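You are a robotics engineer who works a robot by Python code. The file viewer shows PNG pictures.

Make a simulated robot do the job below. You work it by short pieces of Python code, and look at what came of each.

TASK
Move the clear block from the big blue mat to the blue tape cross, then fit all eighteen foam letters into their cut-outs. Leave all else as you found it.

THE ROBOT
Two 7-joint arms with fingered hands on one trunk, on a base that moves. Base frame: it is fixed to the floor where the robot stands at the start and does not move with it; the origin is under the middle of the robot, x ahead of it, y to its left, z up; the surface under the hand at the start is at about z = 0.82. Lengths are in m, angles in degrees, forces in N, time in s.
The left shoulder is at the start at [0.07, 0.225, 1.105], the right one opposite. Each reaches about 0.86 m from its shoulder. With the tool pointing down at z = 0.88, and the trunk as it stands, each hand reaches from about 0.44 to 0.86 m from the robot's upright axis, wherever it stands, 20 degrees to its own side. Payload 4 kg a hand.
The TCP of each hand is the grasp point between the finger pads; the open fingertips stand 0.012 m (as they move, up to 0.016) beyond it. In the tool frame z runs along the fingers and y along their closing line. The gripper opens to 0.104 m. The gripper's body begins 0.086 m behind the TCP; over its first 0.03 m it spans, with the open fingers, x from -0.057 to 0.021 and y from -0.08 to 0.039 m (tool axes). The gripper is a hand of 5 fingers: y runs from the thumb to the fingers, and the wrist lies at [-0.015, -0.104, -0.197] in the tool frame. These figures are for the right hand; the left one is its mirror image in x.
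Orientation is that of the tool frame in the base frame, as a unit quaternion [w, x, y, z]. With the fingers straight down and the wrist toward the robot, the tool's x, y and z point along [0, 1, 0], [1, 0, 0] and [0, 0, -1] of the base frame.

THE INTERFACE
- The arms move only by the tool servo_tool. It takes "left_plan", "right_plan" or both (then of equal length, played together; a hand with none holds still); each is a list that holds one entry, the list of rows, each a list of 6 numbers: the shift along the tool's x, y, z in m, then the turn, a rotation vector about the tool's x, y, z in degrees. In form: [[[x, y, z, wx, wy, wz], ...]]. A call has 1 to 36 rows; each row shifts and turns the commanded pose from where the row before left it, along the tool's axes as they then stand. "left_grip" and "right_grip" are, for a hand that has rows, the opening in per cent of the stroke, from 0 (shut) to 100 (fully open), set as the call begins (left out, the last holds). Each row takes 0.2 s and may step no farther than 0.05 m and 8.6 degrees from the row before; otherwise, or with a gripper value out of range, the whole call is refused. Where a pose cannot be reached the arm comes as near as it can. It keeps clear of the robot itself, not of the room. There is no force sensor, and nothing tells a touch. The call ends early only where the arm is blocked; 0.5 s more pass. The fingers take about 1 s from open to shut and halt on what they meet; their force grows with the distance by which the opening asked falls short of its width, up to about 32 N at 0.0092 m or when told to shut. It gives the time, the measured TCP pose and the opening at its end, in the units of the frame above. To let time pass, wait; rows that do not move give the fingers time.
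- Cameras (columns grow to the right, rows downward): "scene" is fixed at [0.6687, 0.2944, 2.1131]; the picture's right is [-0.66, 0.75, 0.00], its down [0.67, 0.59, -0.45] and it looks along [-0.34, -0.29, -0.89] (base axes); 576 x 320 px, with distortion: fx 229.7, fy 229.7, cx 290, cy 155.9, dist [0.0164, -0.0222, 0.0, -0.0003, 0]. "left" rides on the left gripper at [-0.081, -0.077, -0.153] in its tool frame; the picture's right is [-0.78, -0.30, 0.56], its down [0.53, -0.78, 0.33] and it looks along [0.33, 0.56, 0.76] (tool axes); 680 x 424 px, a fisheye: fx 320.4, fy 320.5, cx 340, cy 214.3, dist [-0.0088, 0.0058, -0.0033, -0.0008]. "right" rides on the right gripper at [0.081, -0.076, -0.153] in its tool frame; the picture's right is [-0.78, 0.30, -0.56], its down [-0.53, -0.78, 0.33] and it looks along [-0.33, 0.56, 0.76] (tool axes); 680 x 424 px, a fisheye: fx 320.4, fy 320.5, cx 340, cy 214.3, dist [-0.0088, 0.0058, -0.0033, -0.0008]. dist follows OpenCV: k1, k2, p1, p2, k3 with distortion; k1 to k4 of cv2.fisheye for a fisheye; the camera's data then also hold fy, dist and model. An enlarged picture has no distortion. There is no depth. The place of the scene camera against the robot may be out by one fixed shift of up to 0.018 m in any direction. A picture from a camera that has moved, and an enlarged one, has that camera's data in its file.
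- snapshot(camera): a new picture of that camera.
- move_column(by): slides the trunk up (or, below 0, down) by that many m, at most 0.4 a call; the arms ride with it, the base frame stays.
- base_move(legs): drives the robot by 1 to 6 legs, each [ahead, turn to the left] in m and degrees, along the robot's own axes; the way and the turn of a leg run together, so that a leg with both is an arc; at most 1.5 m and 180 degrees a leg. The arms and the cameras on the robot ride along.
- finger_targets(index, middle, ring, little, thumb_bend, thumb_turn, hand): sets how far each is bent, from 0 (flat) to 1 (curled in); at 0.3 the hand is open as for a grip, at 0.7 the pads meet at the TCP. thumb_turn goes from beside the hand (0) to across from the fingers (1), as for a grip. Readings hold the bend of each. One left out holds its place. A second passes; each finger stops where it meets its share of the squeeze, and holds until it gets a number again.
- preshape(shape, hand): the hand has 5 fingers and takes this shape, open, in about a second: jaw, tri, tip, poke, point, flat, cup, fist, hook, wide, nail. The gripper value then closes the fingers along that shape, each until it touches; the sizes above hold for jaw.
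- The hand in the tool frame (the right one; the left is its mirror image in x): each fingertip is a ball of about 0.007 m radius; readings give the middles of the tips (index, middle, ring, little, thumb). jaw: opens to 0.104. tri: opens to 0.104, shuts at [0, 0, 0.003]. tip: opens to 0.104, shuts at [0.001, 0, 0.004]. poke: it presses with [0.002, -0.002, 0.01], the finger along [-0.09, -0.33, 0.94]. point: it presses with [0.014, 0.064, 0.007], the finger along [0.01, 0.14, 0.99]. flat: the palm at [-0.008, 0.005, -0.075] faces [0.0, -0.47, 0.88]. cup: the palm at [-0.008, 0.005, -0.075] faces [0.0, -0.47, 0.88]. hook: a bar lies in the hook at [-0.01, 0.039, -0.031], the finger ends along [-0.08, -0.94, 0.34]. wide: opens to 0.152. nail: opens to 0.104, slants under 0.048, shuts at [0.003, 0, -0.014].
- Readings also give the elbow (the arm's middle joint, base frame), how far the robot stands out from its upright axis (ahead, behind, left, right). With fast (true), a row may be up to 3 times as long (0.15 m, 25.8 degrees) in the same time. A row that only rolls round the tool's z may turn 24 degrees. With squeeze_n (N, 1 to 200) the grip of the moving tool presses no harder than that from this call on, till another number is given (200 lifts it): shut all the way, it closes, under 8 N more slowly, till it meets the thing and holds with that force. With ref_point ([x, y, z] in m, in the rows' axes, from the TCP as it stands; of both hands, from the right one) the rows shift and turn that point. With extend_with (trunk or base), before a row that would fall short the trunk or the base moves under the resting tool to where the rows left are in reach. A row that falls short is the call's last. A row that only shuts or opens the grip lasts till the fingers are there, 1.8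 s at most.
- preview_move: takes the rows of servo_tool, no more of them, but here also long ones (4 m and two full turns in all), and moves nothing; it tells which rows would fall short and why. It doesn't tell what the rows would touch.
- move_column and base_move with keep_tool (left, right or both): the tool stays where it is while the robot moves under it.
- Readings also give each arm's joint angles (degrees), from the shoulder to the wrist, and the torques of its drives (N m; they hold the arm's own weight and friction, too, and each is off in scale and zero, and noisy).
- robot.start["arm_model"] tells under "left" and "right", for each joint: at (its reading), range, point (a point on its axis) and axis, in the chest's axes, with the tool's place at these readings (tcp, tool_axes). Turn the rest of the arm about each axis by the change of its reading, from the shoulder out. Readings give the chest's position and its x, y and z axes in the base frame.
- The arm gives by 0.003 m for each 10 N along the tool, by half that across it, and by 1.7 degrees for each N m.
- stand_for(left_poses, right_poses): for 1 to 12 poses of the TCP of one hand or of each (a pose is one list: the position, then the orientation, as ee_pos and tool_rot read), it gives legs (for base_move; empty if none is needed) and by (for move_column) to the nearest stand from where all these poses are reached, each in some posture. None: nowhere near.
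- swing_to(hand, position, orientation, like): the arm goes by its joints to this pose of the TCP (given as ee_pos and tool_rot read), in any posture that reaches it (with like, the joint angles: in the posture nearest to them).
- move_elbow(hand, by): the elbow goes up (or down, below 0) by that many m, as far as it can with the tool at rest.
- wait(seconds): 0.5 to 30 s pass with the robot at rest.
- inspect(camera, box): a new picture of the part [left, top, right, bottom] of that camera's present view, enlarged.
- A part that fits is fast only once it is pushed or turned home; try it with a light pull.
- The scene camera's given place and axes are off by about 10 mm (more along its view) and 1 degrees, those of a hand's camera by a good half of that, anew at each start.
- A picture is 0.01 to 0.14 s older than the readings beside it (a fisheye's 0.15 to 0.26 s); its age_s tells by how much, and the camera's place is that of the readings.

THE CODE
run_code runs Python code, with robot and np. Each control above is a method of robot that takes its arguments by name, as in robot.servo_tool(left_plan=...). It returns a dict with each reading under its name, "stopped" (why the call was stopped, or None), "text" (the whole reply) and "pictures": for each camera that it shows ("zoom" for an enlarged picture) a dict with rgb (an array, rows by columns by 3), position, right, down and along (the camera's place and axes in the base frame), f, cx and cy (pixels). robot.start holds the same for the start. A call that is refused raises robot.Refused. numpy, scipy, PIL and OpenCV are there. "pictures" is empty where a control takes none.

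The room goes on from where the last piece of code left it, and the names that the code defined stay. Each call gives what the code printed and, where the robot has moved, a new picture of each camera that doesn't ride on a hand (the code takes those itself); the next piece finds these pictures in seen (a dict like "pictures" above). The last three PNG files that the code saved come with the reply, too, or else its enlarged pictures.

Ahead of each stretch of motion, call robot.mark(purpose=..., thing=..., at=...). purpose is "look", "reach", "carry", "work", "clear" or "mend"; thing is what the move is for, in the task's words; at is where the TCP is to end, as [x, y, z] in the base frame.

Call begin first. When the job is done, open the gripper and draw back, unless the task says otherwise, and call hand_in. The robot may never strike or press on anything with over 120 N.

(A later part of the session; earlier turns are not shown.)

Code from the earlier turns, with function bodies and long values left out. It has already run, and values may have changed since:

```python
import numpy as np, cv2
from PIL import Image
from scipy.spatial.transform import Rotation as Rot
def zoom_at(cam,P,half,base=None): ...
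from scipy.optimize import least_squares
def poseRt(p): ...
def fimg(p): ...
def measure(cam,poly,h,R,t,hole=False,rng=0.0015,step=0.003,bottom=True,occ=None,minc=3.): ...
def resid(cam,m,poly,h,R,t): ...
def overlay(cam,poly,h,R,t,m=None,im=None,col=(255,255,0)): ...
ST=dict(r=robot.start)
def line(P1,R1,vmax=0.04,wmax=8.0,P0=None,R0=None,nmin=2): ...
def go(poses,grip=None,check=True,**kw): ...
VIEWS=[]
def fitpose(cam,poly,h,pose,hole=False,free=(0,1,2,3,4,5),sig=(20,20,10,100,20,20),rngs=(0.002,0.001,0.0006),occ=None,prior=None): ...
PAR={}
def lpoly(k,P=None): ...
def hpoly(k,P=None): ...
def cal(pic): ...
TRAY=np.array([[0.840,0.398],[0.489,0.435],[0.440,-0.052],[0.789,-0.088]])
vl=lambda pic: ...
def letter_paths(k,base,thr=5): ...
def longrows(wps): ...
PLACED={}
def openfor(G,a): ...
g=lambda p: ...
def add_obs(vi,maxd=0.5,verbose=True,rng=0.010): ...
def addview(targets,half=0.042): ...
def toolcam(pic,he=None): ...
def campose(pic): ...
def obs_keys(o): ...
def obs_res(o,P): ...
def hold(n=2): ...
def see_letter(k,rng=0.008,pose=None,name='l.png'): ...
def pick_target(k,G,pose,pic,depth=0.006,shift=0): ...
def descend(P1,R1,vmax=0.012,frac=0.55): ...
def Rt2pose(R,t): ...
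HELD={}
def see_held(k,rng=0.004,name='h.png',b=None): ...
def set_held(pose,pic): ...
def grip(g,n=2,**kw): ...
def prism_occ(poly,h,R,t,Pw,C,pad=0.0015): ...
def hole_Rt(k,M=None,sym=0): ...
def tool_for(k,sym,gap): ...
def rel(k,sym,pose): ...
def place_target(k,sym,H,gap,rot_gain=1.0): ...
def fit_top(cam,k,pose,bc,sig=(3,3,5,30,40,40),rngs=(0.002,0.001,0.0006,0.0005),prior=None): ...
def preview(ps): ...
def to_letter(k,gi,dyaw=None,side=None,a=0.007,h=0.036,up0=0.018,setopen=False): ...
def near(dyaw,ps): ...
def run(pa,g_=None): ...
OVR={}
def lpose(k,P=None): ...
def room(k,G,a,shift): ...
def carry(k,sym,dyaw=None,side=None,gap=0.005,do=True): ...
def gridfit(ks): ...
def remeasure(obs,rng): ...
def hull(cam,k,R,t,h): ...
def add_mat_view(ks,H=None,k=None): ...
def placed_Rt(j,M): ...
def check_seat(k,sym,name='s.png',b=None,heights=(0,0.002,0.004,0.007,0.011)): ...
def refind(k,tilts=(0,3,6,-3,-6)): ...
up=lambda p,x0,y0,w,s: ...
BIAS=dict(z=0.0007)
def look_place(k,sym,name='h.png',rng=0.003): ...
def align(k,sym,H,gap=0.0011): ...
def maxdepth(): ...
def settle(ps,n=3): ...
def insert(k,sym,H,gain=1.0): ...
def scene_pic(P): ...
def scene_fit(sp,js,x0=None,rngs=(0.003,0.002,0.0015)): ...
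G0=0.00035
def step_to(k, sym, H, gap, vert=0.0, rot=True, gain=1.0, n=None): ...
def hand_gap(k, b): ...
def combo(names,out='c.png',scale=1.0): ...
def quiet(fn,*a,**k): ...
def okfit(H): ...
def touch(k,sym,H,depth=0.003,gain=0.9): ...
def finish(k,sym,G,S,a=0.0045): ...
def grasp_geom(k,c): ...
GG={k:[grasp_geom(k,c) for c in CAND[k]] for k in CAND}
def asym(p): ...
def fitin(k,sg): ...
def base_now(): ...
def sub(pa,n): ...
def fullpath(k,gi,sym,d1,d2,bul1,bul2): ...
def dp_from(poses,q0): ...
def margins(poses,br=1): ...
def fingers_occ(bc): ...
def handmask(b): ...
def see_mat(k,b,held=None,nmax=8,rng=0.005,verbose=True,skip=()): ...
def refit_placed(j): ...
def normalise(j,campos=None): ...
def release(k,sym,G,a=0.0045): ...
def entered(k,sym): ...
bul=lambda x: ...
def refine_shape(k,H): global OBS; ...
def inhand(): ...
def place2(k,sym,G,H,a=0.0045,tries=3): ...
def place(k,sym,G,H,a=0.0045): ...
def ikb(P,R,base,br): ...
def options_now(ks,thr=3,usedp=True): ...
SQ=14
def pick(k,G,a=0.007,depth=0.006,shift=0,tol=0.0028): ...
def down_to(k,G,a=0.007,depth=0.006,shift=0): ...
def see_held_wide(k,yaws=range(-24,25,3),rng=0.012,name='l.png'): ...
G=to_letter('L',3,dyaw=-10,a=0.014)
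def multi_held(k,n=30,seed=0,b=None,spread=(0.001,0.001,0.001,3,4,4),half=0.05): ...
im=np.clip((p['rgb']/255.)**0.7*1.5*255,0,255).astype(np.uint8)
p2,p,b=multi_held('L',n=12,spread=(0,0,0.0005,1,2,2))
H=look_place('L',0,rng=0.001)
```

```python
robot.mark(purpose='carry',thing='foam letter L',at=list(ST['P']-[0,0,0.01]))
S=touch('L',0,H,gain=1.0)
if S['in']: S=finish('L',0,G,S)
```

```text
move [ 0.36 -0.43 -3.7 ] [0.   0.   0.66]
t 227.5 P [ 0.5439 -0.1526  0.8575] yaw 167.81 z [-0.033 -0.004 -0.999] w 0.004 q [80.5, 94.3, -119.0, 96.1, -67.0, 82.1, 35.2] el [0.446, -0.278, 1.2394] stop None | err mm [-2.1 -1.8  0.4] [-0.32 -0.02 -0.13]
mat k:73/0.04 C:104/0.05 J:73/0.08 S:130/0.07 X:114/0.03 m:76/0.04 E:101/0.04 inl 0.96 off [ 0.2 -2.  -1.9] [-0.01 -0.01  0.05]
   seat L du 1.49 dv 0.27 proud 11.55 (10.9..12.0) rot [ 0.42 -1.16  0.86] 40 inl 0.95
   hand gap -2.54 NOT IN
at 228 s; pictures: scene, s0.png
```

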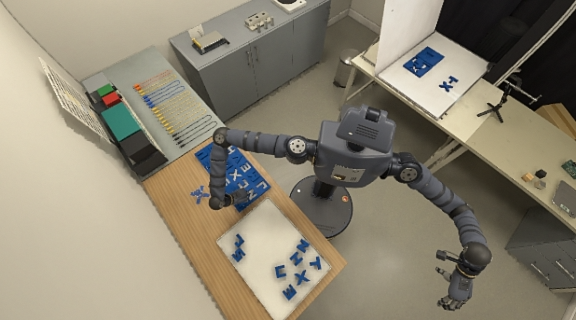

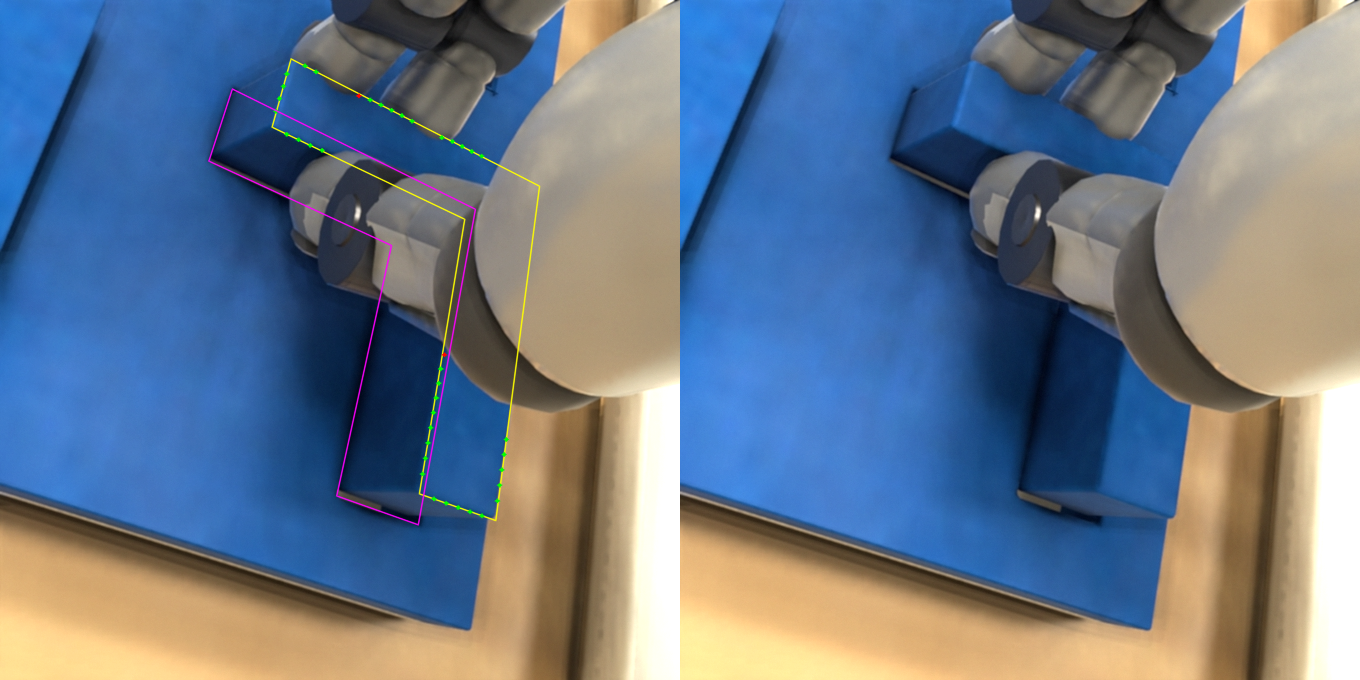

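```python
Hs=dict(R=HELD['R'].copy(),t=HELD['t'].copy())
b=robot.snapshot(camera='right')['pictures']['right']
# compare with the last hover picture: the letter should sit at the same pixels if it has not moved in the fingers
b0=H['base']
def crop(b): 
    im=b['rgb'][225:385,280:400].astype(np.float32); return cv2.resize(np.clip((im/255.)**0.7*1.5*255,0,255).astype(np.uint8),None,fx=5,fy=5,interpolation=cv2.INTER_CUBIC)
pz=zoom_at('right',campose(b)[0]+campose(b)[1]@HELD['t']-[0,0,0.012],0.047,b)
g=lambda p:np.clip((p['rgb']/255.)**0.7*1.5*255,0,255).astype(np.uint8)
Pc,Rc=campose(b); raw=H['raw']; P0,R0=campose(H['pic']); Rr,tr=poseRt(raw); Rn=Rc@R0.T@Rr; tn=Pc+Rc@R0.T@(tr-P0)
fimg(pz); im=overlay(cal(pz),lpoly('L'),0.0212,Rn,tn,None)
Image.fromarray(np.hstack([im,g(pz)])).save('z.png')
print(ST['r']['right_joint torques'])
```

```text
[2.44, 1.24, 4.89, 0.93, 0.48, 0.63, -0.01]
at 228 s; pictures: z.png
```

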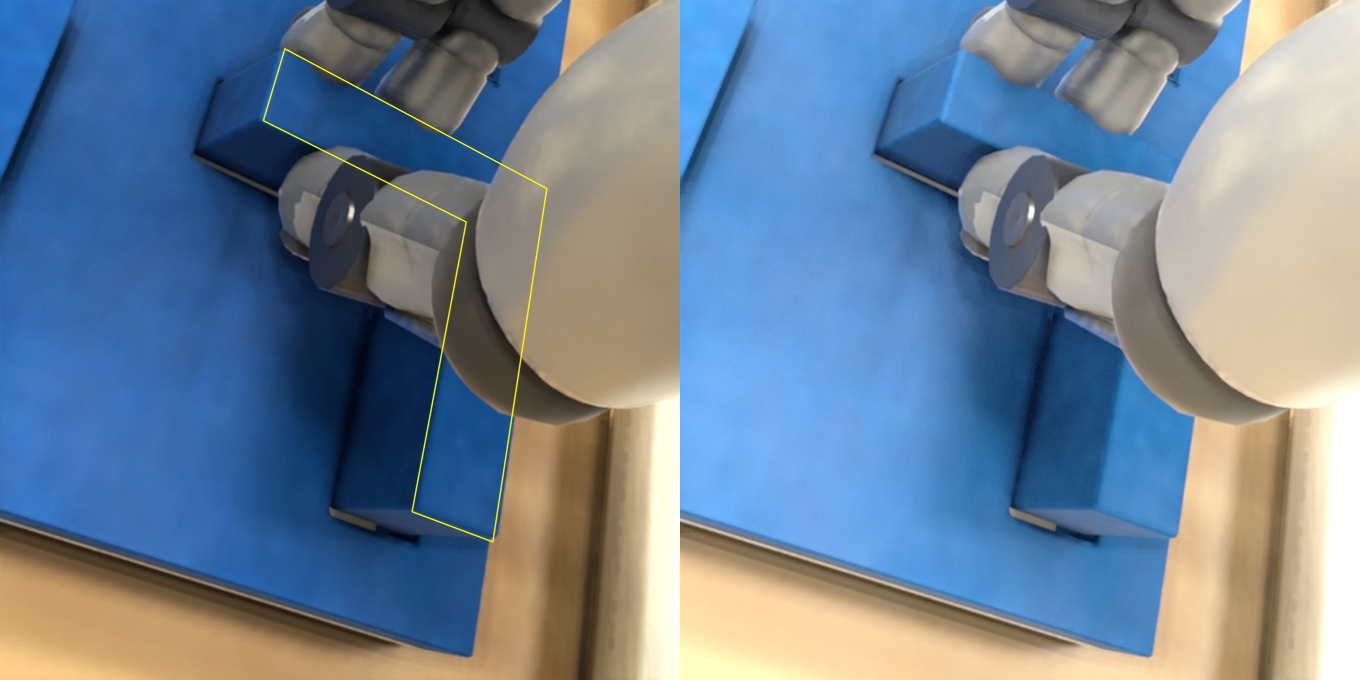

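```python
S=finish('L',0,G,S)
BIAS['z']=0.0002
```

```text
t 228.2 P [ 0.5455 -0.1521  0.8505] yaw 167.81 z [-0.033 -0.004 -0.999] w 0.004 q [79.9, 93.6, -119.6, 95.4, -66.7, 81.0, 34.7] el [0.4442, -0.2743, 1.2457] stop None | err mm [-0.5 -1.3 -0.9] [-0.32 -0.02 -0.13]
t 230.1 P [ 0.5454 -0.1522  0.8506] yaw 167.81 z [-0.033 -0.004 -0.999] w 0.0232 q [79.9, 93.6, -119.5, 95.5, -66.7, 81.0, 34.7] el [0.4442, -0.2743, 1.2457] stop None | err mm [-0.6 -1.4 -0.8] [-0.32 -0.02 -0.13]
tips [[0.0091, 0.0194, 0.0046], [-0.0093, 0.02, 0.0039], [0.0006, -0.0201, 0.0035]]
mat k:73/0.04 C:113/0.06 J:76/0.08 S:131/0.07 X:114/0.04 m:76/0.03 E:101/0.05 inl 0.95 off [ 1.5 -1.2  0.1] [0.01 0.03 0.02]
   seat L du 0.41 dv -0.27 proud 0.72 (0.1..1.1) rot [ 0.28 -1.06  0.38] 56 inl 1.00
   SEATED
at 230 s; pictures: scene, s.png
```

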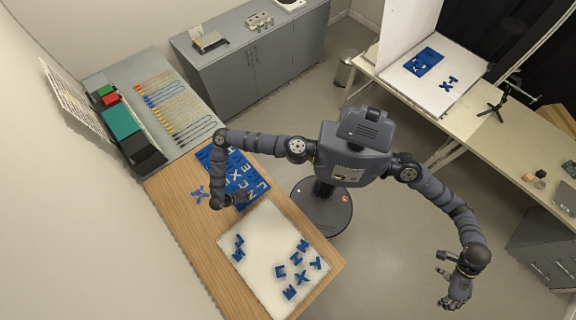

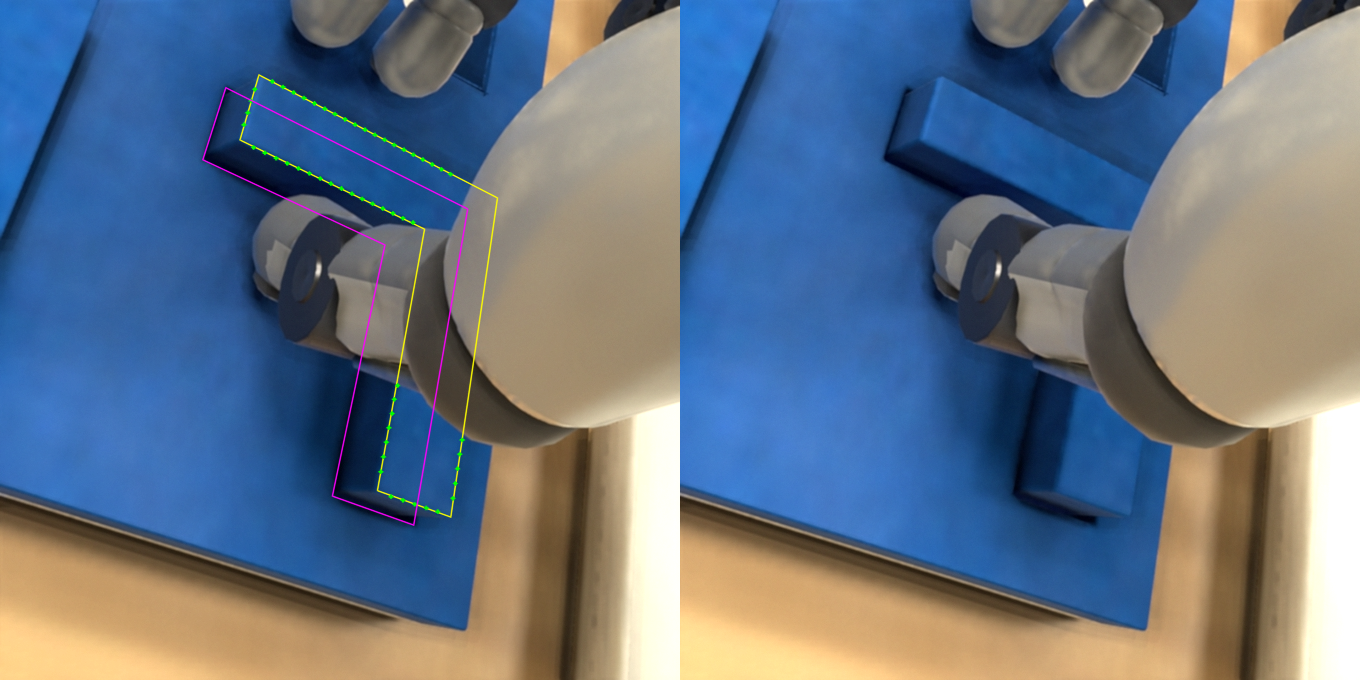

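```python
o=options_now('S')
G=GG['S'][1]; print(G, openfor(G,0.007), ST['open'])
for a_,sh in ((0.007,0),(0.006,0.002),(0.006,-0.002),(0.005,0.0015)): print(a_,sh,room('S',G,a_,sh))
print(OVR.keys())
```

```text
S 0 g 90 sym 0 d1 -172 d2 -4 bul 0 ends 41 26 path -99 mat room 31.6
S 0 g 90 sym 0 d1 188 d2 -4 bul 0 ends 41 26 path -99 mat room 31.6
S 0 g 90 sym 180 d1 -172 d2 176 bul 0 ends 41 36 path -99 mat room 38.5
S 0 g 90 sym 180 d1 -172 d2 -184 bul 0 ends 41 36 path -99 mat room 38.5
S 0 g 90 sym 180 d1 188 d2 -184 bul 0 ends 41 36 path -99 mat room 38.5
S 1 g 270 sym 0 d1 8 d2 -4 bul 0 ends 17 36 path -99 mat room 38.4
S 1 g 270 sym 180 d1 8 d2 176 bul 0 ends 17 26 path -99 mat room 31.6
S 1 g 270 sym 180 d1 8 d2 -184 bul 0 ends 17 26 path -99 mat room 31.6
{'g': np.float64(4.71238898038469), 'c': array([0., 0.]), 'w': np.float64(0.050399999999998404), 'wmax': np.float64(0.050399999999998404), 'ex': array([ 1.0000000e+00, -1.8369702e-16]), 'ey': array([-1.8369702e-16, -1.0000000e+00]), 'ys': array([ 0.0322,  0.0322, -0.0322]), 'cand': (270, 0, 0)} 61.32307692307539 23.84615384615385
0.007 0 [(-13.0, 'rim'), (5.4, 'S'), (14.5, 'J'), (161.3, 'C')]
0.006 0.002 [(-10.0, 'rim'), (2.4, 'S'), (14.5, 'J'), (161.0, 'C')]
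0.006 -0.002 [(-14.0, 'rim'), (4.0, 'S'), (14.5, 'J'), (162.2, 'C')]
0.005 0.0015 [(-9.5, 'rim'), (1.9, 'S'), (14.5, 'J'), (161.4, 'C')]
dict_keys(['V', 'S'])
at 230 s; pictures: scene
```

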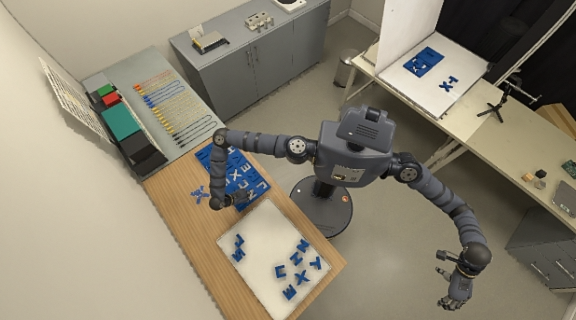

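```python
G=to_letter('S',1,dyaw=8,a=0.0062,setopen=True)
pose,pic,s,inl=see_letter('S')
b=robot.snapshot(camera='right')['pictures']['right']
pz=zoom_at('right',pose[:3]+[0.025,0,-0.012],0.06,b); fimg(pz); cam=cal(pz)
im=overlay(cam,lpoly('S'),0.0212,*poseRt(pose),None)
print(TRAY)
Image.fromarray(im).save('z.png')
```

```text
room on tray [('rim', np.float64(-12.2)), ('rim', np.float64(-6.0)), ('J', np.float64(14.5))]
12 rows
t 232.8 P [0.7565 0.0432 0.8822] yaw 175.95 z [ 0.003 -0.    -1.   ] w 0.0616 q [79.9, 46.0, -111.8, 44.5, -55.2, 97.2, 28.2] el [0.6023, -0.0607, 1.2083] stop None | err mm [-3.5 -1.2  0.8] [-0.01 -0.16 -0.09]
letter S score 0.28 113 inl 0.99 vs model [ 3.2  0.7 -0.   0.6  0.7 -4.7]
[[ 0.84   0.398]
 [ 0.489  0.435]
 [ 0.44  -0.052]
 [ 0.789 -0.088]]
at 233 s; pictures: scene, l.png, z.png
```

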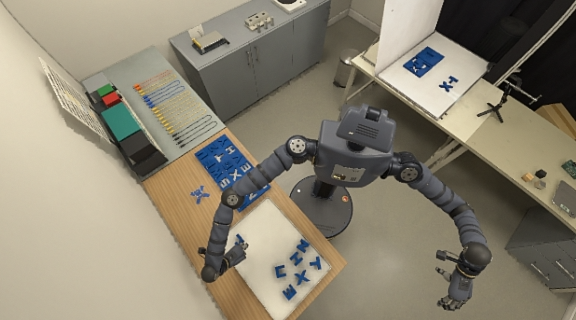

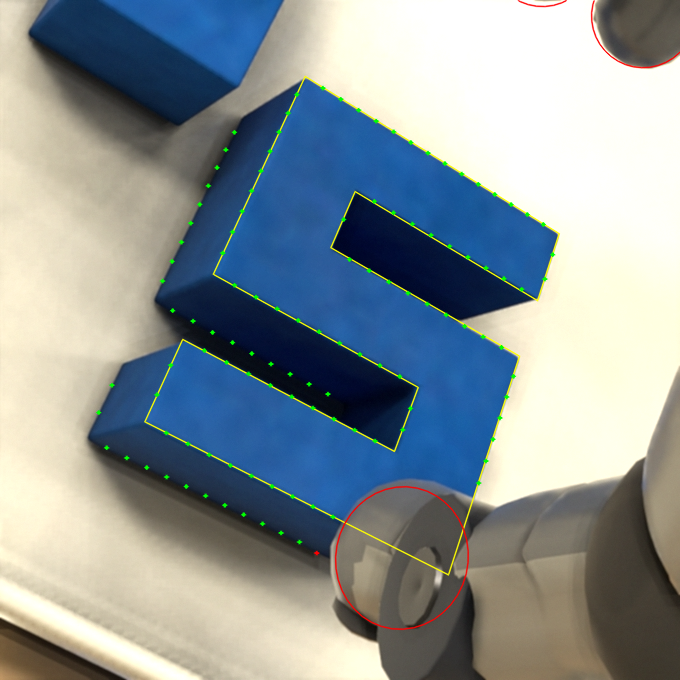

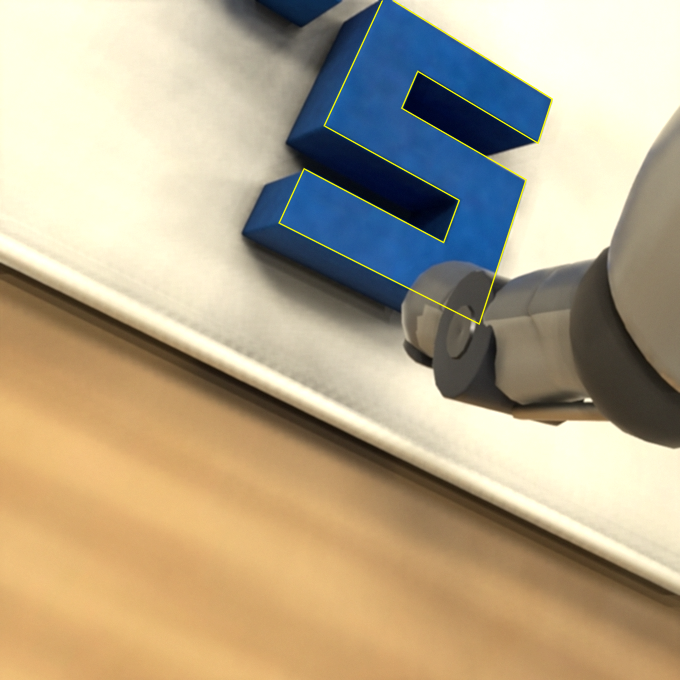

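```python
def bp(cam,uv,z):
    d=cam['along']+cam['right']*(uv[0]-cam['cx'])/cam['f']+cam['down']*(uv[1]-cam['cy'])/cam['f']; return cam['position']+d*(z-cam['position'][2])/d[2]
R,t=poseRt(pose)
for dz in (0.008,0.010,0.012,0.014):
    print(dz,[np.round(R.T@(bp(cam,uv,t[2]-dz)-t)*1000,1)[:2] for uv in ((0,236),(340,402),(680,566),(0,262),(340,430),(680,592))])
Pt,Rt=pick_target('S',G,pose,pic,0.005,0.002)
print(preview(settle(descend(Pt,Rt,vmax=0.011)))[:300]); print(ST['r']['text'][-420:])
```

```text
0.008 [array([62.3, 44.8]), array([-4.8, 46.8]), array([-92.3,  49.2]), array([60.2, 48.2]), array([-6.8, 51. ]), array([-93.6,  53.7])]
0.01 [array([62.2, 44.5]), array([-5.6, 46.6]), array([-94.1,  49. ]), array([60., 48.]), array([-7.7, 50.8]), array([-95.4,  53.5])]
0.012 [array([62.1, 44.3]), array([-6.5, 46.4]), array([-95.9,  48.8]), array([59.9, 47.8]), array([-8.5, 50.7]), array([-97.2,  53.4])]
0.014 [array([61.9, 44. ]), array([-7.3, 46.2]), array([-97.7,  48.6]), array([59.7, 47.6]), array([-9.4, 50.5]), array([-99. ,  53.2])]
move [  3.7   0.4 -35.9] dyaw 0.14
every row is in reach
ht_joint torques: [14.6, 0.88, 3.88, -1.07, 0.41, 0.64, -0.1]
right_elbow: [0.6023, -0.0607, 1.2083]
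right joints allow a turn about the tool's z of: [110.0, -220.0]
trunk travel left (down, up): [-0.75, 0.19]
robot x, y, heading: [0.1047, 0.1618, 31.1]
stands out: [0.646, 0.27, 0.592, 0.535]
chest position: [0.107, 0.1676, 1.2571]
chest axes: [[0.8574, 0.5147, -0.0003], [-0.5147, 0.8574, 0.0], [0.0002, 0.0002, 1.0]]
at 233 s; pictures: scene
```

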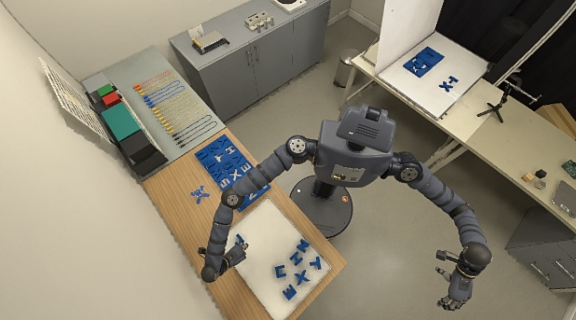

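```python
def pick(k,G,a=0.007,depth=0.006,shift=0,tol=0.0028):
    e=down_to(k,G,a=a,depth=depth,shift=shift)
    if np.abs(e[:2]).max()>tol or abs(e[2])>0.0021: print('off',e); return None
    return close_on(k)
def close_on(k):
    h0=dict(R=HELD['R'].copy(),t=HELD['t'].copy()); ST['pre']=h0
    grip(0,n=6,squeeze_n=SQ); ST['open']=0
    H=see_held(k,rng=0.006,name='l.png')
    if H['inl']>0.8 and H['s']>0.2: refine_shape(k,H); H=see_held(k,name='l.png')
    H['ok']=H['inl']>0.8 and H['s']>0.2 and np.abs(H['pose'][4:]).max()<0.06 and ST['r']['right_width']>0.0035
    P=np.c_[lpoly(k),np.zeros(len(lpoly(k)))]; z0=(P@h0['R'].T+h0['t'])[:,2]; z1=(P@HELD['R'].T+HELD['t'])[:,2]
    print('   rise of the corners on closing %.2f..%.2f'%((z0-z1).min()*1000,(z0-z1).max()*1000),'ok',H['ok'])
    return H
H=pick('S',G,a=0.0062,depth=0.0052,shift=0.0012)
```

```text
letter S score 0.28 113 inl 0.99 vs model [ 3.2  0.7 -0.   0.6  0.7 -4.2]
move [  4.5   0.3 -36.1] dyaw 0.14
t 234.5 P [0.7635 0.044  0.8459] yaw 175.95 z [ 0.003 -0.    -1.   ] w 0.0616 q [74.2, 40.4, -111.1, 33.4, -54.6, 97.0, 22.6] el [0.601, -0.0302, 1.1739] stop None | err mm [-0.9 -0.7  0.6] [-0.01 -0.16 -0.24]
letter S score 0.29 110 inl 0.91 vs model [ 0.2  0.1 -0.5 -2.   0.8 -3.5]
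move [-1.4  0.4  0.2] dyaw 0.05
t 236.5 P [0.7634 0.0439 0.8459] yaw 175.95 z [ 0.003 -0.    -1.   ] w 0.0445 q [74.2, 40.4, -111.1, 33.4, -54.6, 97.0, 22.6] el [0.601, -0.0302, 1.1739] stop None | err mm [-1.  -0.8  0.6] [-0.01 -0.16 -0.24]
tips [[0.0095, 0.0291, 0.004], [-0.0078, 0.0292, 0.0037], [0.0008, -0.0317, 0.003]]
held S score 0.27 95 inl 0.87 shift mm [1.27 0.04 0.47] deg [ 0.52  0.8  -0.58] t [-0.5 -1.1 -2.2]
n 954 med 0.035 inl 0.998 step 1.33
n 954 med 0.035 inl 0.998 step 0.47
   outline change 0.10 [45.89 50.6 ]
held S score 0.27 95 inl 0.96 shift mm [-0.05  0.02 -0.05] deg [ 0.02  0.83 -0.5 ] t [-0.5 -1.  -2.1]
   rise of the corners on closing 0.10..0.73 ok True
at 237 s; pictures: scene, l2.png, l.png
```

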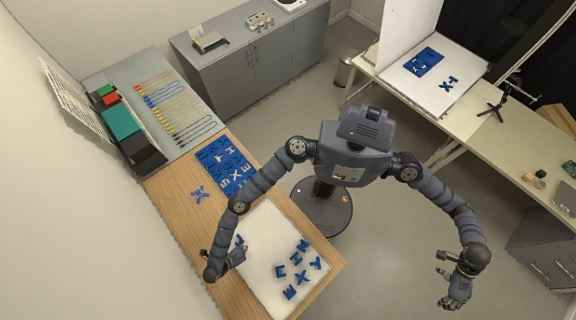

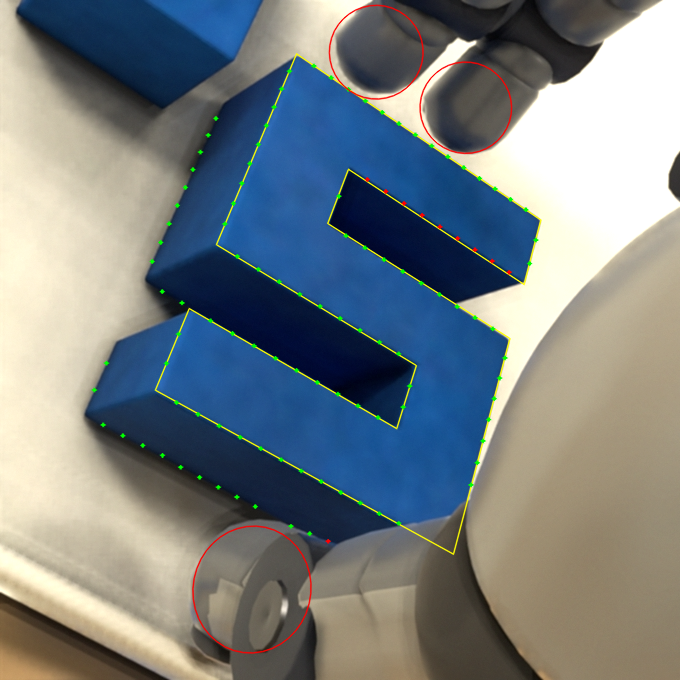

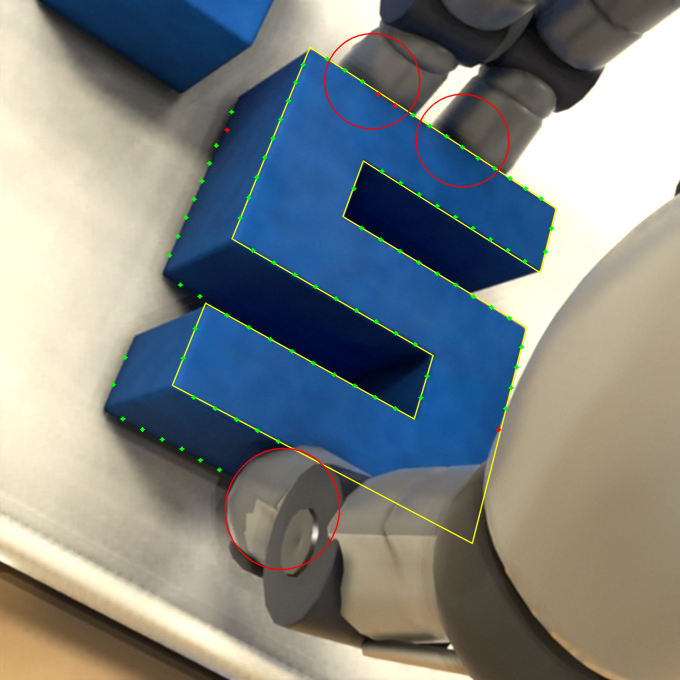

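```python
H=carry('S',0,dyaw=-4,gap=0.0068)
```

```text
15 rows every row is in reach
t 239.6 P [ 0.5426 -0.3051  0.8633] yaw 171.49 z [-0.007 -0.016 -1.   ] w 0.0444 q [84.6, 102.3, -123.6, 78.6, -73.1, 89.0, 10.0] el [0.4032, -0.2997, 1.2486] stop None | err mm [-3.1 -1.5 -0.8] [-0.05 -0.09 -0.11]
[[0.0095, 0.0291, 0.004], [-0.0078, 0.0292, 0.0037], [0.0008, -0.0317, 0.003]]
held S score 0.26 94 inl 0.97 shift mm [ 0.32 -0.28  0.3 ] deg [-0.02  0.14 -0.21] t [-0.3 -1.4 -2.4]
mat S:19/0.13 X:49/0.06 w:82/0.07 g:78/0.13 E:95/0.05 T:86/0.07 f:68/0.07 l:38/0.09 inl 0.98 off [ 1.9 -2.3  0.3] [ 0.02 -0.07 -0.04]
   bottom vs cut-out: du 0.44 dv -2.09 gap 6.52 (6.4..6.6) rot [ 0.13  0.14 -0.21] free -1.38
at 240 s; pictures: scene, h.png, r.png
```

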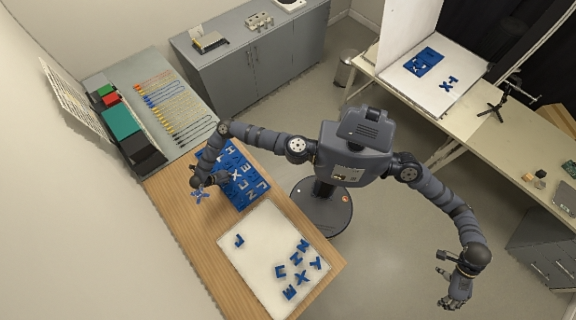

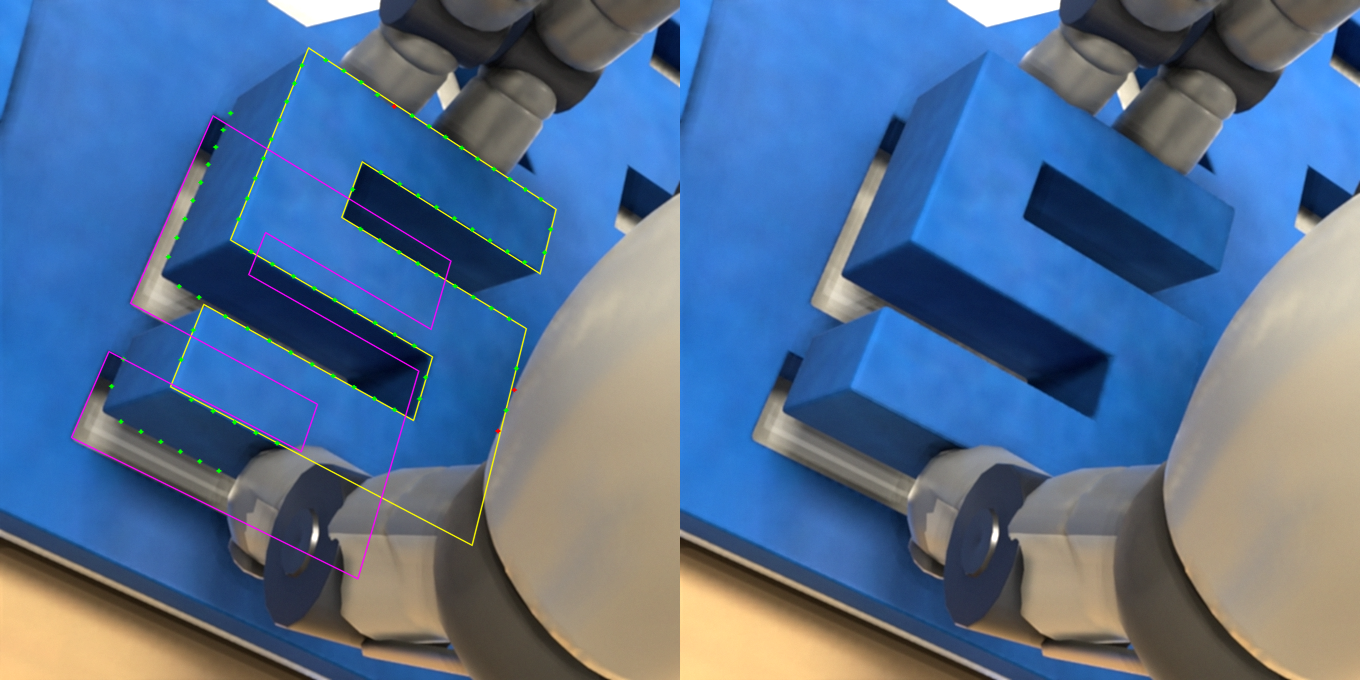

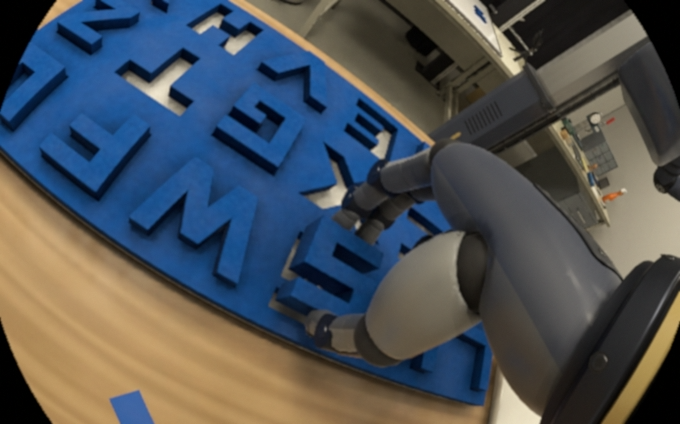

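```python
BIAS['z']=0.0004
H,S=place('S',0,G,H)
```

```text
move [ 2.13  0.15 -3.97] [0.   0.   0.21]
t 240.9 P [ 0.5487 -0.3047  0.8596] yaw 171.97 z [-0.008 -0.015 -1.   ] w 0.0444 q [84.3, 101.1, -124.5, 77.8, -72.5, 88.1, 9.5] el [0.409, -0.2931, 1.2466] stop None | err mm [ 0.8 -1.3 -0.6] [ 0.03 -0.01  0.17]
held S score 0.27 87 inl 0.93 shift mm [ 0.95 -0.91  2.15] deg [-0.34  0.25 -1.43] t [ 0.4 -2.3 -4.4]
mat S:12/0.07 X:50/0.06 w:84/0.07 g:78/0.10 E:100/0.05 T:86/0.07 f:68/0.06 l:30/0.06 inl 0.98 off [ 0.9 -2.8 -0. ] [0.03 0.03 0.03]
   bottom vs cut-out: du -0.63 dv 2.11 gap 3.76 (3.0..4.6) rot [ 1.41  0.41 -0.03] free -1.34
   move [-1.57 -0.24 -1.75] [-0.22  1.46  0.03]
t 242.0 P [ 0.5465 -0.3035  0.8587] yaw 171.95 z [-0.031 -0.022 -0.999] w 0.0444 q [83.9, 99.9, -125.2, 77.0, -71.7, 88.6, 9.5] el [0.4133, -0.2951, 1.2467] stop None | err mm [0.2 0.2 0.3] [-0.14 -0.14  0.13]
held S score 0.26 93 inl 0.95 shift mm [-0.85  0.62 -1.56] deg [0.45 0.56 0.83] t [-0.3 -1.2 -2.4]
mat S:20/0.09 X:49/0.07 w:84/0.07 g:78/0.11 E:97/0.05 T:85/0.07 f:68/0.07 l:31/0.04 inl 0.98 off [ 1.3 -2.  -1.2] [-0.04 -0.07 -0.04]
   bottom vs cut-out: du -2.31 dv -1.70 gap 0.62 (-0.0..1.2) rot [-0.98  0.47  0.45] free -1.82
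   move [ 1.23 -2.27  1.26] [ 0.    0.   -0.45]
t 243.1 P [ 0.5472 -0.3062  0.8595] yaw 171.38 z [-0.028 -0.019 -0.999] w 0.0444 q [83.8, 99.8, -125.1, 76.0, -71.3, 88.8, 9.1] el [0.4155, -0.2927, 1.2497] stop None | err mm [-0.3 -0.3 -0.2] [ 0.   -0.32  0.01]
held S score 0.26 88 inl 0.93 shift mm [ 1.13 -0.87  2.16] deg [-0.21  0.05 -0.  ] t [ 0.2 -2.2 -4.2]
mat X:47/0.08 w:83/0.06 g:78/0.09 E:97/0.05 T:86/0.07 f:68/0.07 l:26/0.03 inl 0.98 off [ 1.6 -3.4  1.2] [-0.04  0.03  0.03]
   bottom vs cut-out: du 1.32 dv 1.99 gap 3.35 (3.3..3.4) rot [ 0.02  0.09 -0.32] free -1.34
not lined up
at 243 s; pictures: scene, h.png
```

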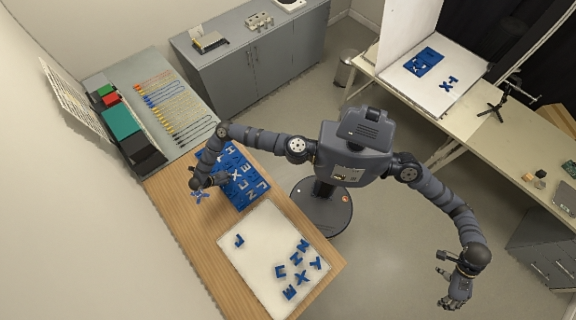

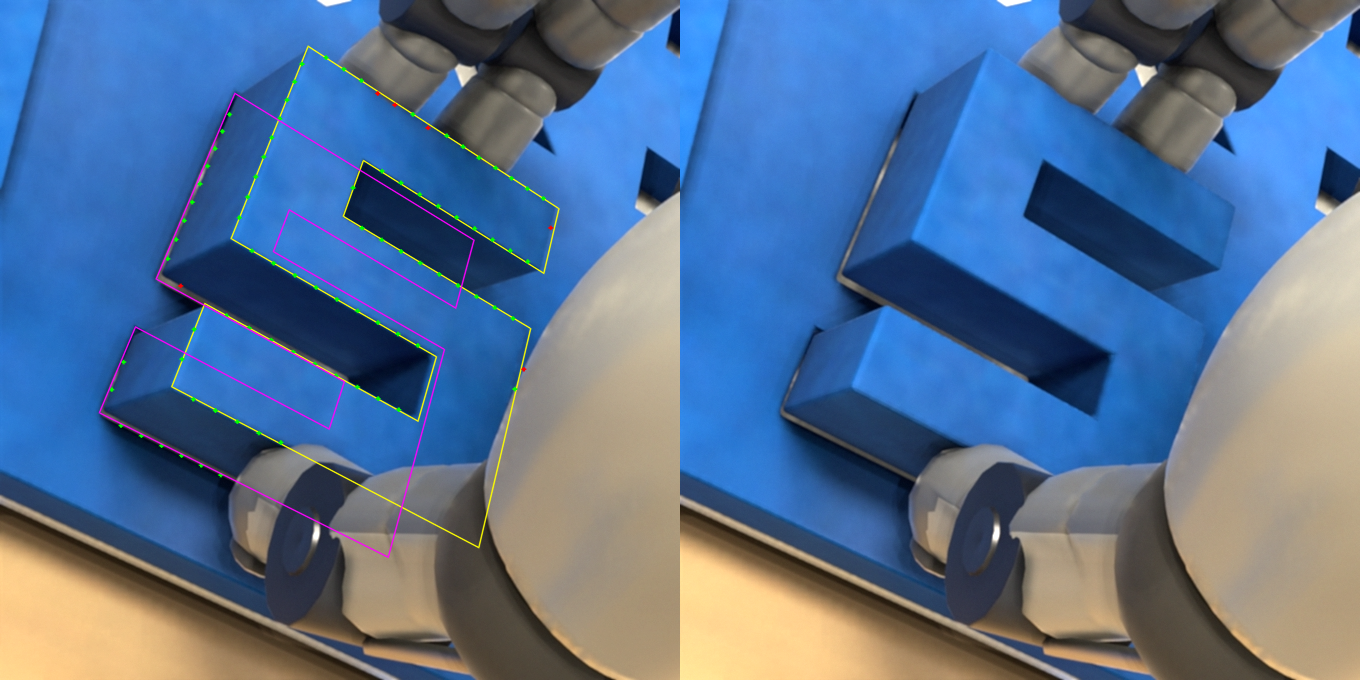

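```python
REF={}
def topfit(cam,k,pose,rngs=(0.0012,0.0007,0.0005),sig=(20,20,0.05,100,1.5,1.5),occ=None):
    h=PAR['th'][0]/1000; p0=np.array(pose,float); pose=p0.copy(); sig=np.array(sig,float)
    for rng in rngs:
        m=measure(cam,lpoly(k),h,*poseRt(pose),rng=rng,bottom=False,step=0.002,occ=occ)
        f=lambda x:np.r_[resid(cam,m,lpoly(k),h,*poseRt(p0+x/1000)),0.3*x/sig]
        pose=p0+least_squares(f,(pose-p0)*1000,loss='cauchy',f_scale=max(0.12,rng*150)).x/1000
    return pose,m,resid(cam,m,lpoly(k),h,*poseRt(pose))
def in_tool(pose,pic): Pc,Rc=campose(pic); R,t=poseRt(pose); return Rc.T@R,Rc.T@(t-Pc)
def in_base(Rt,pic): Pc,Rc=campose(pic); return Rt2pose(Rc@Rt[0],Pc+Rc@Rt[1])
def set_ref(k,pose,pic):
    p1,m,rr=topfit(cal(pic),k,pose,rngs=(0.0007,0.0005)); REF.update(k=k,full=in_tool(pose,pic),top=in_tool(p1,pic),med=np.median(np.abs(rr))); REF['last']=REF['top']
def track_held(k,b=None):
    b=robot.snapshot(camera='right')['pictures']['right'] if b is None else b
    pose=in_base(REF['last'],b); p=zoom_at('right',pose[:3]-[0,0,0.012],0.047,b); fimg(p); cam=cal(p)
    p1,m,rr=topfit(cam,k,in_base(REF['last'],p)); R1,t1=in_tool(p1,p); REF['last']=(R1,t1)
    Rt_,tt_=REF['top']; Rf,tf=REF['full']; dR=R1@Rt_.T; Rn=dR@Rf; tn=t1+dR@(tf-tt_); p2=in_base((Rn,tn),p); HELD['R']=Rn; HELD['t']=tn
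    print('track',k,len(rr),'inl %.2f med %.3f (ref %.3f)'%((np.abs(rr)<0.25).mean(),np.median(np.abs(rr)),REF['med']),'slip mm',np.round((t1-tt_)*1000,2),'deg',np.degrees(Rot.from_matrix(dR).as_rotvec()).round(2),'t',np.round(tn*1000,1))
    return dict(pose=p2,pic=p,cam=cam,base=b,im=overlay(cam,lpoly(k),PAR['th'][0]/1000,*poseRt(p2),m),s=1,inl=(np.abs(rr)<0.25).mean(),n=len(rr))
def look_place(k,sym,name='h.png',rng=0.003,fresh=False):
    if fresh or REF.get('k')!=k: H=see_held(k,rng=rng,name=None); set_ref(k,H['pose'],H['pic'])
    else: H=track_held(k)
    items,inl,n=see_mat(k,H['base'],H['pose'])
    d=H['pose'][:3]-H['cam']['position']; H['raw']=H['pose'].copy(); H['pose'][:3]+=d/abs(d[2])*BIAS['z']; set_held(H['pose'],H['pic'])
    H['rel']=rel(k,sym,H['pose']); H['minl']=inl; H['mn']=n
    im=overlay(H['cam'],hpoly(k),0,*hole_Rt(k),im=H['im'],col=(255,0,255))
    if name: Image.fromarray(np.hstack([im,np.clip(H['pic']['rgb']*1.5,0,255).astype(np.uint8)])).save(name)
    return H
# reference for S: the picture taken when it was gripped on the tray
pic=VIEWS[-1]['pics'][('L','S')]; cam=cal(pic)
p0=in_base((ST['pre']['R'],np.array([-0.0005,-0.001,-0.0021])),pic)
p2,m,rr=fitpose(cam,lpoly('S'),PAR['th'][0]/1000,p0,sig=(20,20,5,100,60,60),rngs=(0.002,0.001,0.0006,0.0005))
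print(np.round(in_tool(p2,pic)[1]*1000,2),(np.abs(rr)<0.25).mean())
set_ref('S',p2,pic)
H=look_place('S',0)
```

```text
[-0.47 -1.06 -2.19] 0.9368421052631579
track S 115 inl 0.95 med 0.035 (ref 0.036) slip mm [ 0.01 -0.2  -0.01] deg [-0.01 -0.01 -0.23] t [-0.5 -1.3 -2.2]
mat X:47/0.07 w:84/0.04 g:78/0.08 E:97/0.05 T:87/0.06 f:68/0.08 l:26/0.03 inl 0.98 off [ 1.5 -3.4  1.1] [-0.03  0.03  0.03]
   bottom vs cut-out: du 0.85 dv 0.59 gap 1.45 (0.7..2.2) rot [-1.18 -0.48  0.  ] free -0.05
at 243 s; pictures: h.png
```

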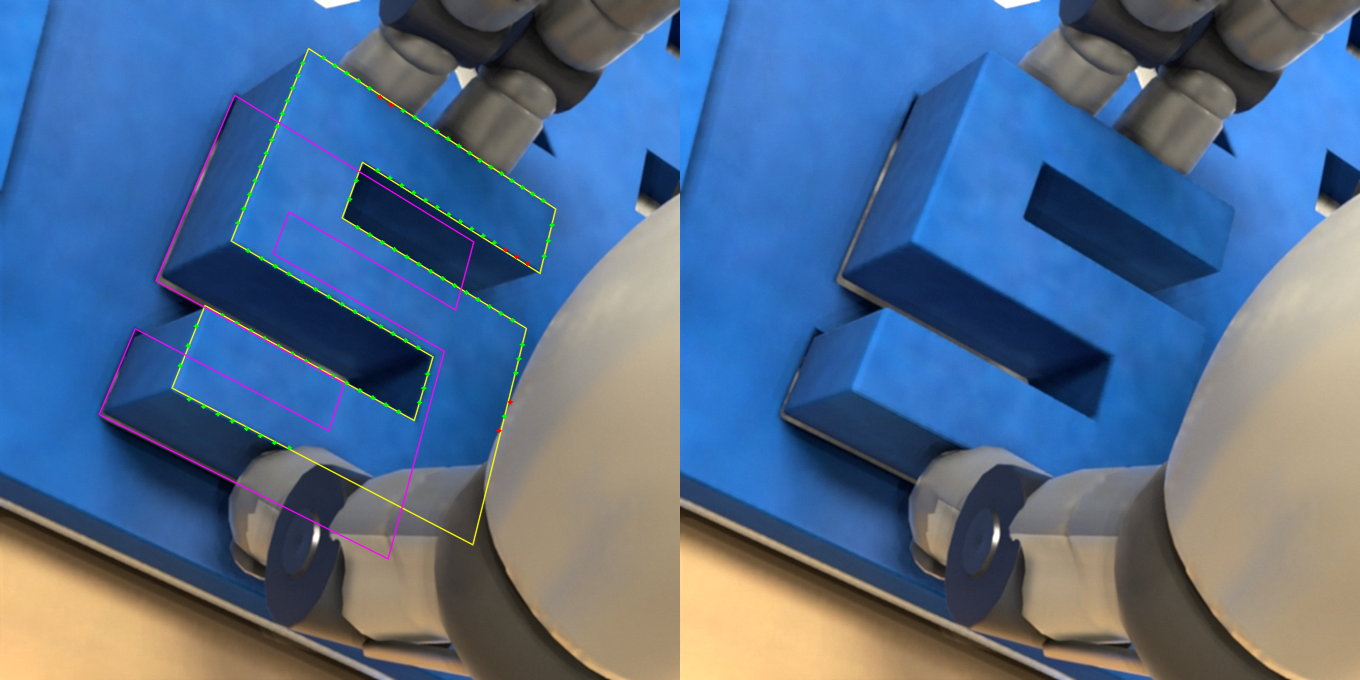

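```python
def touch(k,sym,H,depth=0.003,gain=0.9,level=False):
    Pc,Rc=campose(H['pic']); Pd,Rd=tool_for(k,sym,-depth+G0); c=HELD['t']+HELD['R']@[0,0,-PAR['th'][0]/1000]
    rv=Rot.from_matrix(Rd@Rc.T).as_rotvec(); rv=np.array([rv[0]*level,rv[1]*level,rv[2]*(abs(rv[2])>np.radians(0.35))]); dR=Rot.from_rotvec(rv).as_matrix()
    d=Pd+Rd@c-Rc@c-Pc; d[:2]*=gain; d+=Rc@c-dR@Rc@c; print('   move',np.round(d*1000,2),np.degrees(rv).round(2)); P0=ST['P'].copy(); Rt=dR@ST['R']
    go(settle([(P0+d*[1,1,0.05],Rt),(P0+d*[1,1,0.25],Rt),(P0+d*[1,1,0.6],Rt),(P0+d,Rt)],3))
    return entered(k,sym)
def entered(k,sym):
    Hh=dict(R=HELD['R'].copy(),t=HELD['t'].copy()); last=REF['last']
    S=check_seat(k,sym,name='s0.png',heights=(0.007,0.0085,0.010,0.0115)); PLACED.pop(k); S['g']=hand_gap(k,S['base'])
    T=track_held(k,S['base']); HELD.update(Hh); slip=np.linalg.norm(REF['last'][1]-last[1]); turn=np.degrees(np.linalg.norm(Rot.from_matrix(REF['last'][0]@last[0].T).as_rotvec()))
    still=slip<0.0007 and turn<1.2 and T['inl']>0.85
    S['in']=S['g']<-0.0019 and (still or (S['top'].max()<0.0116 and S['proud']<0.0105 and np.abs(S['rv'][:2]).max()<2.6))
    print('   hand gap %.2f slip %.2f turn %.2f'%(S['g']*1000,slip*1000,turn),'in' if S['in'] else 'NOT IN'); return S
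S=touch('S',0,H,gain=0.95,level=True)
if S['in']: S=finish('S',0,G,S)
```

```text
move [-0.86  0.77 -4.12] [ 0.32 -1.23 -0.  ]
t 244.6 P [ 0.5451 -0.3063  0.8547] yaw 171.40 z [-0.013 -0.016 -1.   ] w 0.0444 q [83.6, 100.4, -125.3, 76.9, -71.3, 87.2, 9.0] el [0.4107, -0.295, 1.2456] stop None | err mm [-1.6 -1.1 -0.8] [-0.14  0.01  0.02]
mat X:47/0.06 w:84/0.05 g:78/0.08 E:100/0.04 T:88/0.07 f:68/0.07 l:23/0.02 v:47/0.26 inl 0.95 off [ 1.9 -2.7 -0.9] [ 0.03 -0.06  0.08]
   seat S du 0.58 dv -0.23 proud 9.34 (9.2..9.4) rot [-0.16  0.1  -0.04] 104 inl 0.96
track S 115 inl 0.94 med 0.036 (ref 0.036) slip mm [ 0.01 -0.21 -0.01] deg [-0.02 -0.02 -0.23] t [-0.5 -1.3 -2.2]
   hand gap -2.95 slip 0.02 turn 0.01 in
t 245.5 P [ 0.5454 -0.3058  0.8518] yaw 171.40 z [-0.011 -0.015 -1.   ] w 0.0444 q [83.3, 99.7, -126.1, 76.3, -70.7, 86.3, 8.7] el [0.4159, -0.2917, 1.2456] stop None | err mm [-1.3 -0.6  0.6] [-0.07 -0.08  0.02]
t 247.2 P [ 0.5451 -0.3058  0.8519] yaw 171.40 z [-0.011 -0.015 -1.   ] w 0.0628 q [83.3, 99.8, -126.1, 76.4, -70.7, 86.4, 8.7] el [0.4159, -0.2917, 1.2456] stop None | err mm [-1.6 -0.6  0.7] [-0.07 -0.08  0.02]
tips [[0.0092, 0.0381, 0.0041], [-0.0096, 0.038, 0.0044], [0.0001, -0.0389, 0.0028]]
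mat w:84/0.04 g:78/0.07 E:100/0.05 T:87/0.08 f:68/0.07 l:16/0.04 v:67/0.09 inl 0.98 off [ 1.9 -2.9 -0.2] [-0.08 -0.12  0.04]
   seat S du 0.19 dv -0.04 proud 0.12 (0.0..0.2) rot [ 0.22 -0.01 -0.22] 119 inl 0.99
   SEATED
at 247 s; pictures: scene, s0.png, s.png
```

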